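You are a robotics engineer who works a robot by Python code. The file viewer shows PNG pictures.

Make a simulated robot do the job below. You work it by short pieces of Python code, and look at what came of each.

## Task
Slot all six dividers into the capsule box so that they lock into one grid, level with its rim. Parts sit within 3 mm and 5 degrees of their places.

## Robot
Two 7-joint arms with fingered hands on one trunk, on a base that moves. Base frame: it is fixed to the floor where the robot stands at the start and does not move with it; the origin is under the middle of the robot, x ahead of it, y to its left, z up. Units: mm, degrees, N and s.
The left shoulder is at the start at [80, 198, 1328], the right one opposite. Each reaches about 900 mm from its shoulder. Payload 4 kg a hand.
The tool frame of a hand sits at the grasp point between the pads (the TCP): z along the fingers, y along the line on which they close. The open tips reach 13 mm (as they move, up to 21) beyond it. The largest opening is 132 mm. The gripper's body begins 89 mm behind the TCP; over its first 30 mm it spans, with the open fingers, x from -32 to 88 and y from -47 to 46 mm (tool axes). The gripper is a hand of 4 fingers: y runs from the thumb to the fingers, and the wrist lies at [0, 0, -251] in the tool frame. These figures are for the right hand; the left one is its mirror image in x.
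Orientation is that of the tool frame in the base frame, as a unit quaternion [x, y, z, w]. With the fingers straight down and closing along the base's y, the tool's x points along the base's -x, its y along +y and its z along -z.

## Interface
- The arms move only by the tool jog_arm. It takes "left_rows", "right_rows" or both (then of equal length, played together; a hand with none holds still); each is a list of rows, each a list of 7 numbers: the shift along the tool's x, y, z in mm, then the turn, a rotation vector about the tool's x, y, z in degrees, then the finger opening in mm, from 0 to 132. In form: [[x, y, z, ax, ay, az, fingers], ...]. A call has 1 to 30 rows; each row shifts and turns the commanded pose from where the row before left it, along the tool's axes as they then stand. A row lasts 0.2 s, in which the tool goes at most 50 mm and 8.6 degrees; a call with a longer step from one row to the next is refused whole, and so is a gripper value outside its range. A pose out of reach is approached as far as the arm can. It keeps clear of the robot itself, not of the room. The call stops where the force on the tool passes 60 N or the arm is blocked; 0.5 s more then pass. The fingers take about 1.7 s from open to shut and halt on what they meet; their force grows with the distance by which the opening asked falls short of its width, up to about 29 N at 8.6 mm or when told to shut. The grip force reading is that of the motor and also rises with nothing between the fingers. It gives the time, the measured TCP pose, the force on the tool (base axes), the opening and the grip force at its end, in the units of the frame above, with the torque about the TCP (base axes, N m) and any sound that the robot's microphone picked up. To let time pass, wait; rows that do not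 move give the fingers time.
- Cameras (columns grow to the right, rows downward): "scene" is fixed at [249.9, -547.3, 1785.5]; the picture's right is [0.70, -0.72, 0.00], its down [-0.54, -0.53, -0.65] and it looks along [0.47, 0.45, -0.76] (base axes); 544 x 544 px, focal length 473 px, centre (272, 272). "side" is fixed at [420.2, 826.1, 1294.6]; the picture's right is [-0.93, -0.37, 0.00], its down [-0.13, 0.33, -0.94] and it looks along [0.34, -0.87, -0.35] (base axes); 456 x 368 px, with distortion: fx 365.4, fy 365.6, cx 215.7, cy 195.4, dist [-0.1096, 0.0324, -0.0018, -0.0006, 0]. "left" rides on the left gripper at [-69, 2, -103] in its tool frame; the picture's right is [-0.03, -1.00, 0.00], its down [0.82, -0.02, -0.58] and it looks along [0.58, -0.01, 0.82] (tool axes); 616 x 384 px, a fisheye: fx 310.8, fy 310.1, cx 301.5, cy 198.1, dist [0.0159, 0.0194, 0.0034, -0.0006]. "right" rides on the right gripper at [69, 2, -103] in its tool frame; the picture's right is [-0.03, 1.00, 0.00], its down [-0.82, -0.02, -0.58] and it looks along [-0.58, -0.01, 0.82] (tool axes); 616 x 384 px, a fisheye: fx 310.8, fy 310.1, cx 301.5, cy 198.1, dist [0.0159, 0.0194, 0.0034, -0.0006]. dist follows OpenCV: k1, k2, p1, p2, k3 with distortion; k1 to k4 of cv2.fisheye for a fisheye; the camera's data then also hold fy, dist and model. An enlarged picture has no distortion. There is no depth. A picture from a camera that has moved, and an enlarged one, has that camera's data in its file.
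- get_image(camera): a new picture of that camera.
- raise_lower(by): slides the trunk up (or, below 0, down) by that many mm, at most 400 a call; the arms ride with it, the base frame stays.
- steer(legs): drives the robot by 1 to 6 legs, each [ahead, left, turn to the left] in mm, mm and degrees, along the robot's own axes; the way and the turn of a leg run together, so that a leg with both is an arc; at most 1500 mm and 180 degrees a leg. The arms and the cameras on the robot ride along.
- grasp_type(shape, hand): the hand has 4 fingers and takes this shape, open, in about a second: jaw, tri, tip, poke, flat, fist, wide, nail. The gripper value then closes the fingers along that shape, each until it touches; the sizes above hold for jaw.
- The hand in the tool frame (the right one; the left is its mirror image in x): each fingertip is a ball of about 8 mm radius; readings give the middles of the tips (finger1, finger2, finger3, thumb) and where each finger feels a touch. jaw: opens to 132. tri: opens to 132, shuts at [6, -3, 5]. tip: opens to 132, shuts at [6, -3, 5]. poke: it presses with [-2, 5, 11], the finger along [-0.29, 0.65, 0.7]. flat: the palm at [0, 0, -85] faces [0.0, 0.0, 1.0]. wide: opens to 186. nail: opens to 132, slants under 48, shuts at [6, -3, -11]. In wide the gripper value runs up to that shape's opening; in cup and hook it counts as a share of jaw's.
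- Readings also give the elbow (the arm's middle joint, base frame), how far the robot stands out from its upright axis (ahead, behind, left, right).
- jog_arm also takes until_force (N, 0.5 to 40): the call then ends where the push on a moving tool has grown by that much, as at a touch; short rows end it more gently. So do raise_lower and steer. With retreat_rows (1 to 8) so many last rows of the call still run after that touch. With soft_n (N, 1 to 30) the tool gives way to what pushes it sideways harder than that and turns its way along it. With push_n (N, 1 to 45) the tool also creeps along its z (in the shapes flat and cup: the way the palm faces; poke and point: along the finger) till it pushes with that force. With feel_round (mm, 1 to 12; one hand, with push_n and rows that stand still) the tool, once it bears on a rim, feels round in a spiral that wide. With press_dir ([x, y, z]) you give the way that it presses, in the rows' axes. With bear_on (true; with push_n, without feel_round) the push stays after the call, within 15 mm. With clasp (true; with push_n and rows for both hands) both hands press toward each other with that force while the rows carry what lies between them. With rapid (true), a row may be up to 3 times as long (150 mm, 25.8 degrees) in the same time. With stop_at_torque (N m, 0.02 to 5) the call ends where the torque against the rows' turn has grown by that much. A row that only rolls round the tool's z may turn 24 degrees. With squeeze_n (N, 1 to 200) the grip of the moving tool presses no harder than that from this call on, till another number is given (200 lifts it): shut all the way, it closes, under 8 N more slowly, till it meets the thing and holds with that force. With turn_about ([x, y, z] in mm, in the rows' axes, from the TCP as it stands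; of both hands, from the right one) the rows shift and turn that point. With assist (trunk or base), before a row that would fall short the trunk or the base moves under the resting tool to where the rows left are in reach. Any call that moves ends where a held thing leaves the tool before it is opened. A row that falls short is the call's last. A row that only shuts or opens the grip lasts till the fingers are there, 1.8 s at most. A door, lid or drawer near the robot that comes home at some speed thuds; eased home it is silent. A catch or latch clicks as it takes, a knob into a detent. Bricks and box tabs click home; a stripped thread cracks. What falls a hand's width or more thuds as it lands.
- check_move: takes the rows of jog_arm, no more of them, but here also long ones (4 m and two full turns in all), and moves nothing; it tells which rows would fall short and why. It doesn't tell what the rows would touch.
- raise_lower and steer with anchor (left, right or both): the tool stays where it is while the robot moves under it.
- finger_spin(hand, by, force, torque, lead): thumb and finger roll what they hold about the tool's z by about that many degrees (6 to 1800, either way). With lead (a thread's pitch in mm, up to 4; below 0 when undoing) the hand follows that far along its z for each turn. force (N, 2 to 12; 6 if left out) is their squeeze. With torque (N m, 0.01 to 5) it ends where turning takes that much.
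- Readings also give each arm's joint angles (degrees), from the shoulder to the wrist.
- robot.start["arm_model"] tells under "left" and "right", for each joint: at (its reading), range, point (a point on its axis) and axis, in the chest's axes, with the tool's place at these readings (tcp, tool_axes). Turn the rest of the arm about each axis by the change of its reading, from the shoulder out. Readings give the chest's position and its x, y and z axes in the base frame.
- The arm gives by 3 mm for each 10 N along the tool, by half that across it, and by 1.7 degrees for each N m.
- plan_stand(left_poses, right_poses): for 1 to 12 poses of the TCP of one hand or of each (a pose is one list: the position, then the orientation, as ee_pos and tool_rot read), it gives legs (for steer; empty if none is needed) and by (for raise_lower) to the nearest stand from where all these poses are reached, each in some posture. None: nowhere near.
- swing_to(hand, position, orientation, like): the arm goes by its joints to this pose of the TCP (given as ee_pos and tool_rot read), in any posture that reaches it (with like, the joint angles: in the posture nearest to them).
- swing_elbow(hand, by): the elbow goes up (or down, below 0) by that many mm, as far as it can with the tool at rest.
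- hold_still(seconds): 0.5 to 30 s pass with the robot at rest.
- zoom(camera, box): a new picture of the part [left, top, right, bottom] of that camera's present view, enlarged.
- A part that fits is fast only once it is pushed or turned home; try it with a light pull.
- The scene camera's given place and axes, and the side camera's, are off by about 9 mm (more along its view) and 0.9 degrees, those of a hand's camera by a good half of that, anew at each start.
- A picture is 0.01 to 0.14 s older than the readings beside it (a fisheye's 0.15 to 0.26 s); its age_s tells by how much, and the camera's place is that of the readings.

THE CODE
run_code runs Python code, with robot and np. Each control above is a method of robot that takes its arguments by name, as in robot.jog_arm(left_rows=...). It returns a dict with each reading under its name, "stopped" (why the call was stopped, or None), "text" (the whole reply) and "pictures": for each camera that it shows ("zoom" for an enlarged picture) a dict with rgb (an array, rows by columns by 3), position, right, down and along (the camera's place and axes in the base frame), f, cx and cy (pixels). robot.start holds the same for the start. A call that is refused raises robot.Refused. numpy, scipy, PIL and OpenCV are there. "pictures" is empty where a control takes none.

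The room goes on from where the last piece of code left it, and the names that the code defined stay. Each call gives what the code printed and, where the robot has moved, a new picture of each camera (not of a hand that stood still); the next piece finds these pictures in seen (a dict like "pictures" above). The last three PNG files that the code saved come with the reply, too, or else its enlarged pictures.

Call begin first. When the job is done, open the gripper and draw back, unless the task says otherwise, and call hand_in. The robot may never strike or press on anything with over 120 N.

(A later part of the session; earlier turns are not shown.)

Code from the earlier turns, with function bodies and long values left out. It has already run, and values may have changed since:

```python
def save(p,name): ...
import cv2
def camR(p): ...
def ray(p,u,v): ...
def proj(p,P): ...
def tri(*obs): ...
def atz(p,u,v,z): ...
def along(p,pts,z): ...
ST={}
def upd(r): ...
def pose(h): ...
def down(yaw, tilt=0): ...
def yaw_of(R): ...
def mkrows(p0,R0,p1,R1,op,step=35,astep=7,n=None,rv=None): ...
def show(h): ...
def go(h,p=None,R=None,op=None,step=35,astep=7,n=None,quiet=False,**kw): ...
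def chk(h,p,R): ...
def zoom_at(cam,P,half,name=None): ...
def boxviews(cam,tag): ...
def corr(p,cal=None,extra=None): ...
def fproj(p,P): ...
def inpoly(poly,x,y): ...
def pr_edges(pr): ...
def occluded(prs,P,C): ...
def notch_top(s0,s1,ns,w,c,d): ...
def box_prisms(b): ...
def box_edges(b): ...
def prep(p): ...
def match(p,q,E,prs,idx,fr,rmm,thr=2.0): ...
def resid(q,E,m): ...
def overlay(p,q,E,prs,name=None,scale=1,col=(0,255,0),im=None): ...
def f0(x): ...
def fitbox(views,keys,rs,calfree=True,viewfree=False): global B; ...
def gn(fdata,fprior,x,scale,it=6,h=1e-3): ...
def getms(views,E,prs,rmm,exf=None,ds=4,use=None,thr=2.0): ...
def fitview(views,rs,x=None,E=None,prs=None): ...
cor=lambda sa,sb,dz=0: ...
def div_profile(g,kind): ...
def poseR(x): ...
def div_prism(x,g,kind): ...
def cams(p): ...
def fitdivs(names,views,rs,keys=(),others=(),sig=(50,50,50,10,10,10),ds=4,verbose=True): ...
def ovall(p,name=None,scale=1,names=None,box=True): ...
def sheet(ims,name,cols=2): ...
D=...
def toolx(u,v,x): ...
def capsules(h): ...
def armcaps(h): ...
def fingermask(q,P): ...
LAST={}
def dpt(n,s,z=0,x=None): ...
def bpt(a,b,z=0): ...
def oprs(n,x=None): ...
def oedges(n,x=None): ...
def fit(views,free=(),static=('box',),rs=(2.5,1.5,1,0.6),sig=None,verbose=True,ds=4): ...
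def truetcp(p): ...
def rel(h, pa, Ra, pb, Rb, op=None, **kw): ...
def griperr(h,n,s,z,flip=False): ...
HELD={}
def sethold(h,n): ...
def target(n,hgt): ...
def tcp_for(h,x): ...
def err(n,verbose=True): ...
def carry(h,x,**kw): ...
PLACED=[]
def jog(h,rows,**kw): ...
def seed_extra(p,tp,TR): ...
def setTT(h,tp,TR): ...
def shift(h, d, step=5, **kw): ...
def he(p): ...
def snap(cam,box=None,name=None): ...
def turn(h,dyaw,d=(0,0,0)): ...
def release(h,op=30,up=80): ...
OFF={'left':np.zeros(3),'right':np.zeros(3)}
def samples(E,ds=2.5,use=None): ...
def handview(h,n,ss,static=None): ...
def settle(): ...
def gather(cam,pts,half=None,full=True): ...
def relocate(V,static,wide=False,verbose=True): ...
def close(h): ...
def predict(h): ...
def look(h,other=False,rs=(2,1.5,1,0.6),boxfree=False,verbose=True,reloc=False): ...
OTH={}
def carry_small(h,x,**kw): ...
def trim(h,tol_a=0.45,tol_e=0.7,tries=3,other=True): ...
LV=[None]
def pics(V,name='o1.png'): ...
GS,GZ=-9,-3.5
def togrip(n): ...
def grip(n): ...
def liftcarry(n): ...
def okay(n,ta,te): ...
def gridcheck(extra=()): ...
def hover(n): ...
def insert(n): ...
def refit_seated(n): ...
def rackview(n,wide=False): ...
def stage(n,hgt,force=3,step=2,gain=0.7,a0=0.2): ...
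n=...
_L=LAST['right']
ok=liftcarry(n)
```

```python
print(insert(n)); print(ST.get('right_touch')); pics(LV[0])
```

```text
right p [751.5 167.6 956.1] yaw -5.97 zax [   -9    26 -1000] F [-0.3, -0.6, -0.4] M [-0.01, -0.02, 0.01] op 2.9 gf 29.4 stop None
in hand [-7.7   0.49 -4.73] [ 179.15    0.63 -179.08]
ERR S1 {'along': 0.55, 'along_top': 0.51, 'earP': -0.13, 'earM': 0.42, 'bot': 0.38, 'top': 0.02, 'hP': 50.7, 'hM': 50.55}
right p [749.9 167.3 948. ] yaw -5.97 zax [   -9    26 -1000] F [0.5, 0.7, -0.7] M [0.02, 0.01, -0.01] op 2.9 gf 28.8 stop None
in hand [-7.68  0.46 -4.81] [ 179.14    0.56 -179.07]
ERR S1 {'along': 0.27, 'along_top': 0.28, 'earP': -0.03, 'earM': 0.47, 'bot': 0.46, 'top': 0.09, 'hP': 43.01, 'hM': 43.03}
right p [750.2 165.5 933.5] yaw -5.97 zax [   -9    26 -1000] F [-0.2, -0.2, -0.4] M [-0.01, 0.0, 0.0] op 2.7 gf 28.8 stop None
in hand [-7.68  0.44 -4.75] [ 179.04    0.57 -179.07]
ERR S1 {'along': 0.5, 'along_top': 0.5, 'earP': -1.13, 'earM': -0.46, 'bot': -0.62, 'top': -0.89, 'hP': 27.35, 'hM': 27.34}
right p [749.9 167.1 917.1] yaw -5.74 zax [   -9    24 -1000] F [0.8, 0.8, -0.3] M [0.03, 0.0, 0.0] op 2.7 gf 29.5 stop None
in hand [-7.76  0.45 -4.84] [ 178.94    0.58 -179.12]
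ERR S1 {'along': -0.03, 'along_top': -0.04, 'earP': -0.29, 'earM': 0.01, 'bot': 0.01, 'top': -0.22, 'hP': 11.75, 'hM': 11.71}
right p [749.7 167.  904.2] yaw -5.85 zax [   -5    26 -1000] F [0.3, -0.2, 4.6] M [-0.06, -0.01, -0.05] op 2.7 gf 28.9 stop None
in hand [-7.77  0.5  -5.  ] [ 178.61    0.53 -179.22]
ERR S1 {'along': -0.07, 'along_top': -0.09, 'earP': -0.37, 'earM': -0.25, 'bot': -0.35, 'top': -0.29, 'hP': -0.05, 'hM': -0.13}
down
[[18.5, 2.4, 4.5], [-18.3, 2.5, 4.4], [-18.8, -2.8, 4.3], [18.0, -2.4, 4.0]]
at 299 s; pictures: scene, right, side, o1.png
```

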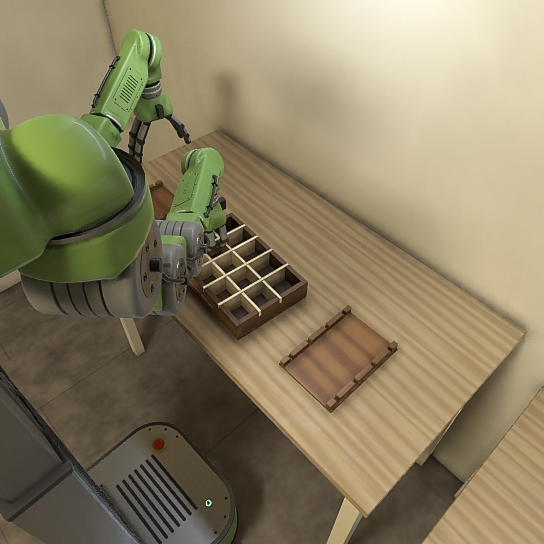

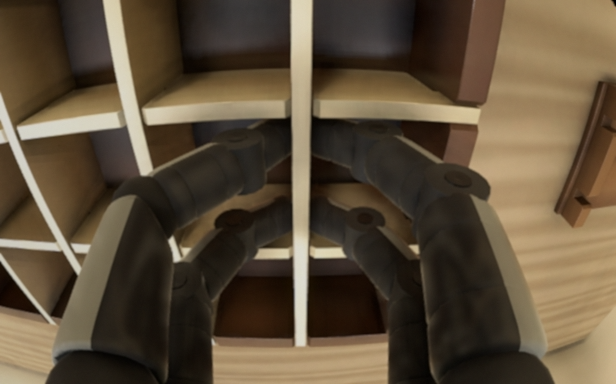

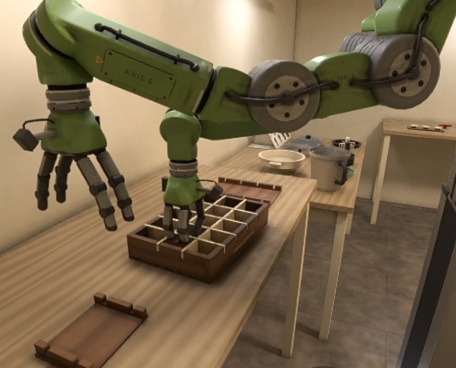

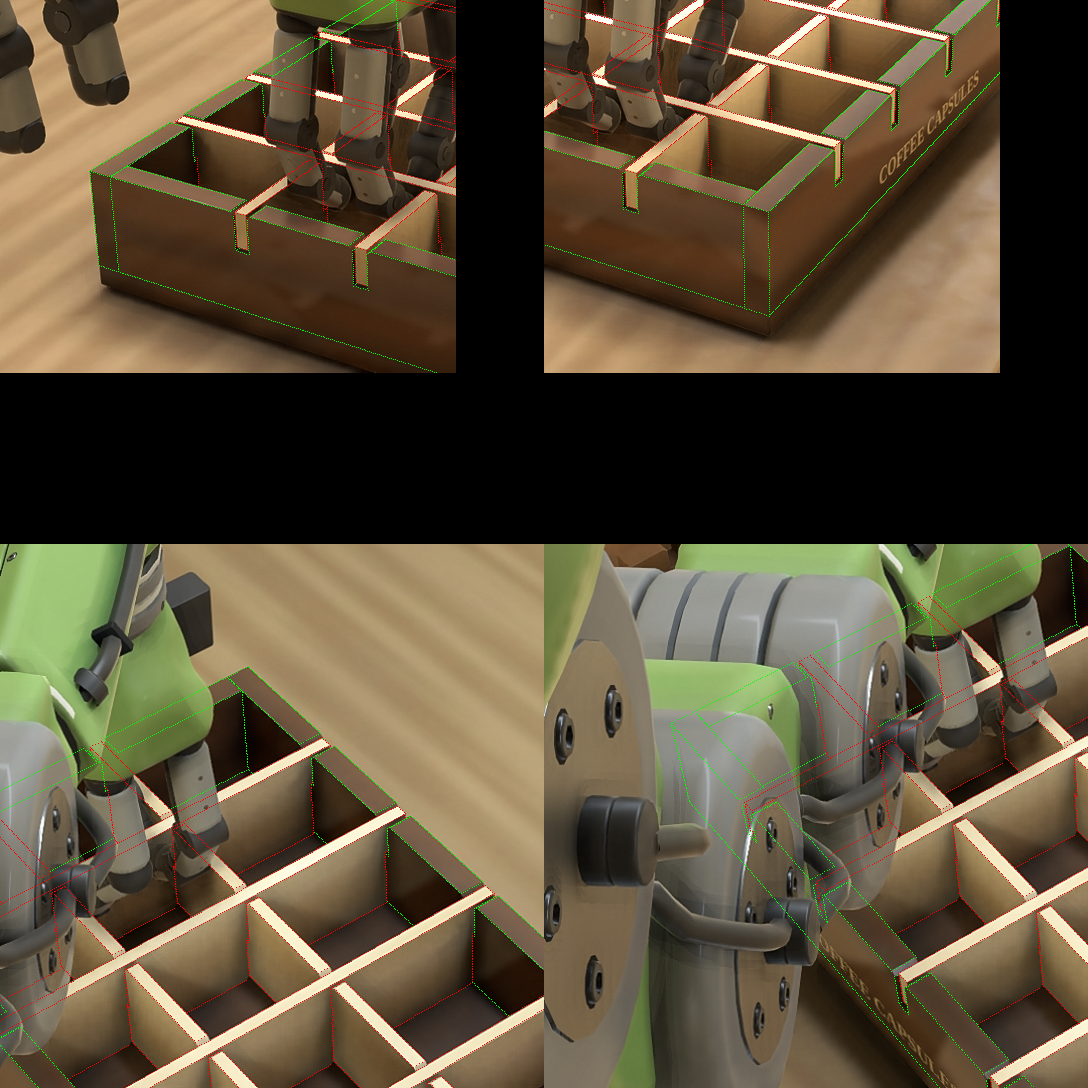

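```python
release('right',op=24,up=110)
go('right',[735,-110,1040],down(83),op=132); jog('right',[[0,0,0,0,0,0,132]]*2)
W=gather('right',[bpt(a,b) for a in(-70,60) for b in(-120,-20,100)]); OFF['right']=np.array([1,1.,0.5]); relocate(W,('box',),wide=True)
V=gridcheck(W)
for m in PLACED:
    t=target(m,0); print(m,'centre off',np.round(np.linalg.norm(D[m][:3]-t[:3]),2),'deg',np.round(np.degrees((poseR(D[m])*poseR(t).inv()).magnitude()),2))
a=snap('right',[150,60,470,380]); b=snap('side',[115,170,285,300])
sheet([a['rgb'].astype('uint8'),cv2.resize(b['rgb'].astype('uint8'),None,fx=1.4,fy=1.4,interpolation=cv2.INTER_CUBIC)],'o1.png')
```

```text
right p [749.3 167.8 906.8] yaw -5.85 zax [   -7    26 -1000] F [-0.6, 1.1, 0.4] M [-0.02, -0.01, -0.01] op 24.8 gf 0.0 stop None
right p [ 750.1  165.5 1011.3] yaw -5.96 zax [   -5    24 -1000] F [-0.5, 0.5, 0.1] M [0.03, -0.01, 0.0] op 24.4 gf 0.0 stop None
right p [ 738.5 -110.1 1043. ] yaw 83.27 zax [   -6    -2 -1000] F [0.0, 0.8, -0.7] M [0.02, 0.01, 0.01] op 131.8 gf 0.0 stop None
  relocate [0.47, 0.47, 0.47] off [0.32 0.71 0.24] dev 0.8 rot [ 0.03 -0.09 -0.12]
box [746.42, 69.21, -6.61]
ERR L1 {'along': 0.05, 'along_top': 0.06, 'earP': -0.53, 'earM': -0.4, 'bot': -0.6, 'top': -0.39, 'hP': -0.21, 'hM': -0.14}
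ERR L2 {'along': 0.07, 'along_top': 0.06, 'earP': 0.06, 'earM': -0.27, 'bot': -0.04, 'top': -0.14, 'hP': -0.22, 'hM': -0.24}
ERR S4 {'along': 0.45, 'along_top': 0.37, 'earP': 0.48, 'earM': 0.5, 'bot': 0.66, 'top': 0.4, 'hP': -0.06, 'hM': -0.4}
ERR S2 {'along': 0.6, 'along_top': 0.56, 'earP': -0.35, 'earM': -0.21, 'bot': -0.08, 'top': -0.39, 'hP': -0.09, 'hM': -0.27}
ERR S3 {'along': 0.31, 'along_top': 0.26, 'earP': 0.43, 'earM': 0.52, 'bot': 0.98, 'top': 0.21, 'hP': -0.1, 'hM': -0.31}
ERR S1 {'along': 0.08, 'along_top': 0.03, 'earP': 0.22, 'earM': 0.19, 'bot': 0.39, 'top': 0.11, 'hP': -0.1, 'hM': -0.33}
L1 centre off 0.44 deg 0.24
L2 centre off 0.27 deg 0.13
S4 centre off 0.59 deg 0.31
S2 centre off 0.71 deg 0.37
S3 centre off 0.39 deg 0.9
S1 centre off 0.24 deg 0.34
at 311 s; pictures: scene, right, side, o1.png
```

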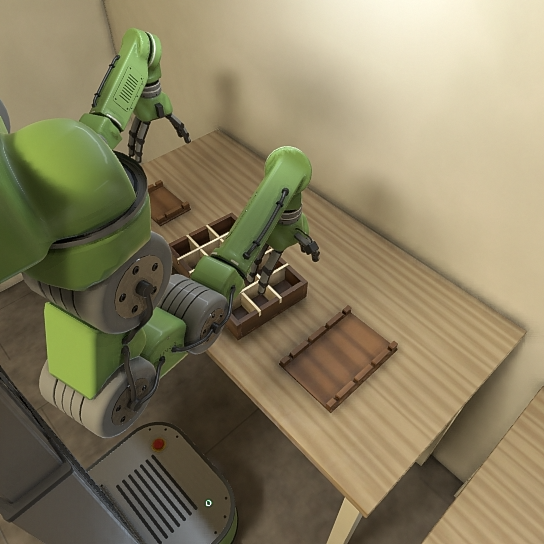

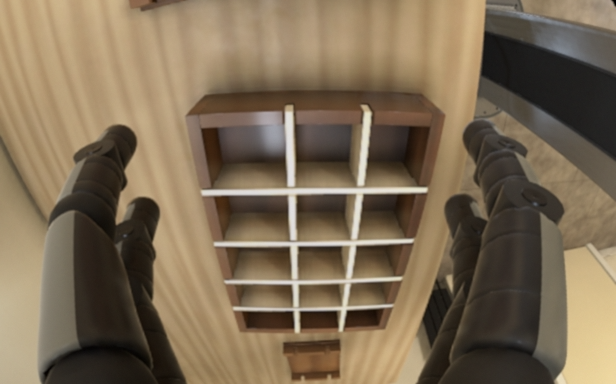

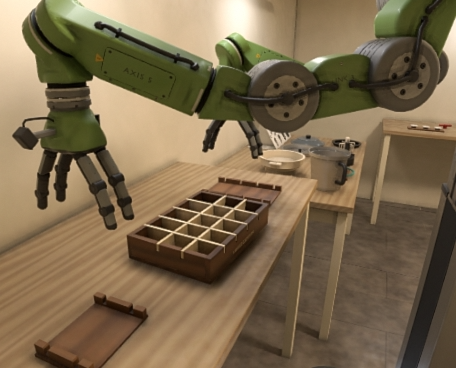

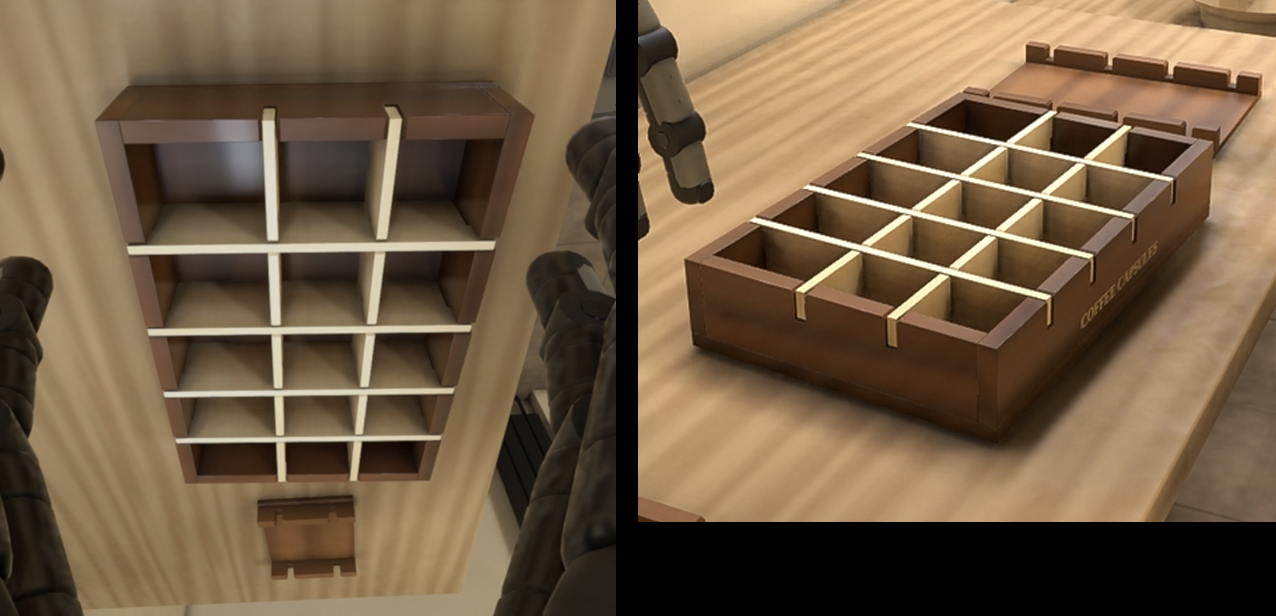

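```python
r=upd(robot.steer(legs=[[-260,0,0]])); print(ST['robot x, y, heading'],ST['stopped']); settle(); show('left'); show('right')
a=snap('scene',[115,160,415,440]); b=snap('side',[20,160,300,368])
sheet([a['rgb'].astype('uint8'),b['rgb'].astype('uint8')],'o1.png')
```

```text
[1.8, -14.2, 0.1] None
left p [ 540.4  411.9 1070.7] yaw 83.19 zax [   -1     1 -1000] F [-0.2, 0.3, 0.3] M [0.03, -0.03, -0.02] op 131.7 gf 0.0 stop None
right p [ 476.8 -110.5 1043.3] yaw 83.19 zax [   -4    -4 -1000] F [-0.7, 0.0, 0.1] M [-0.02, 0.0, 0.0] op 131.8 gf 0.1 stop None
at 314 s; pictures: scene, right, left, side, o1.png
```

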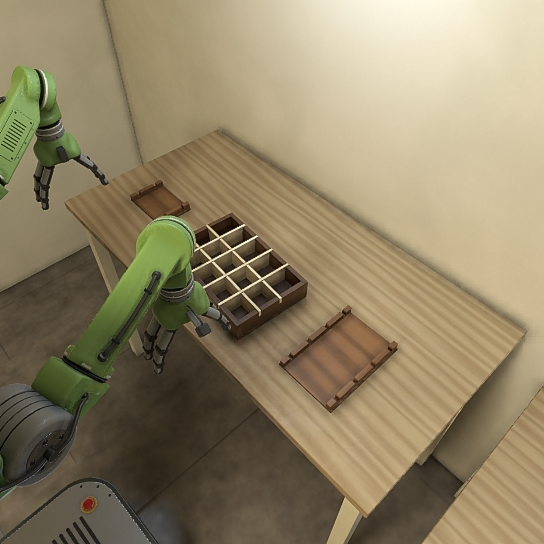

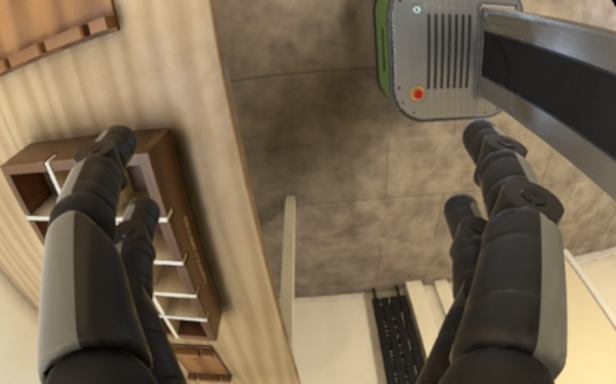

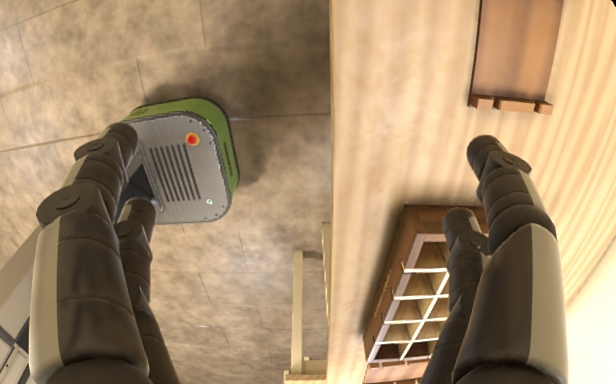

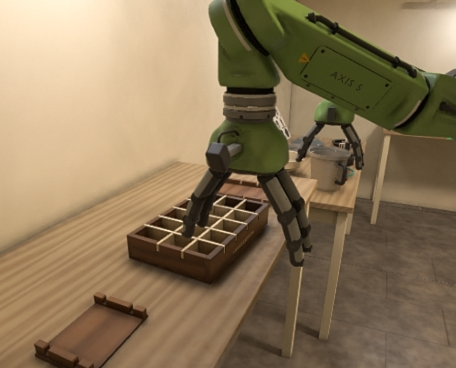

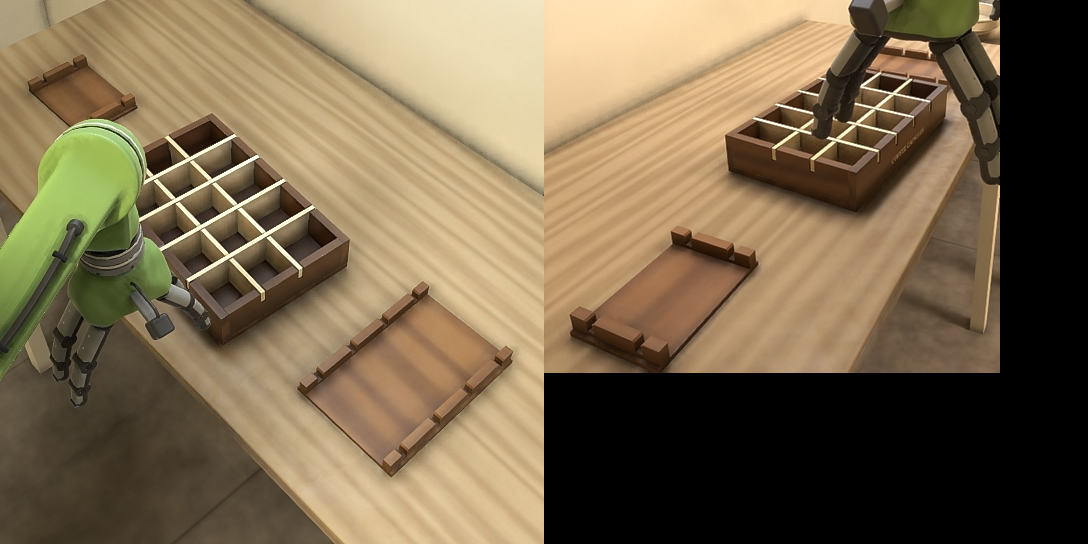

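Request:
hand_in()

```text
Handed in.
```

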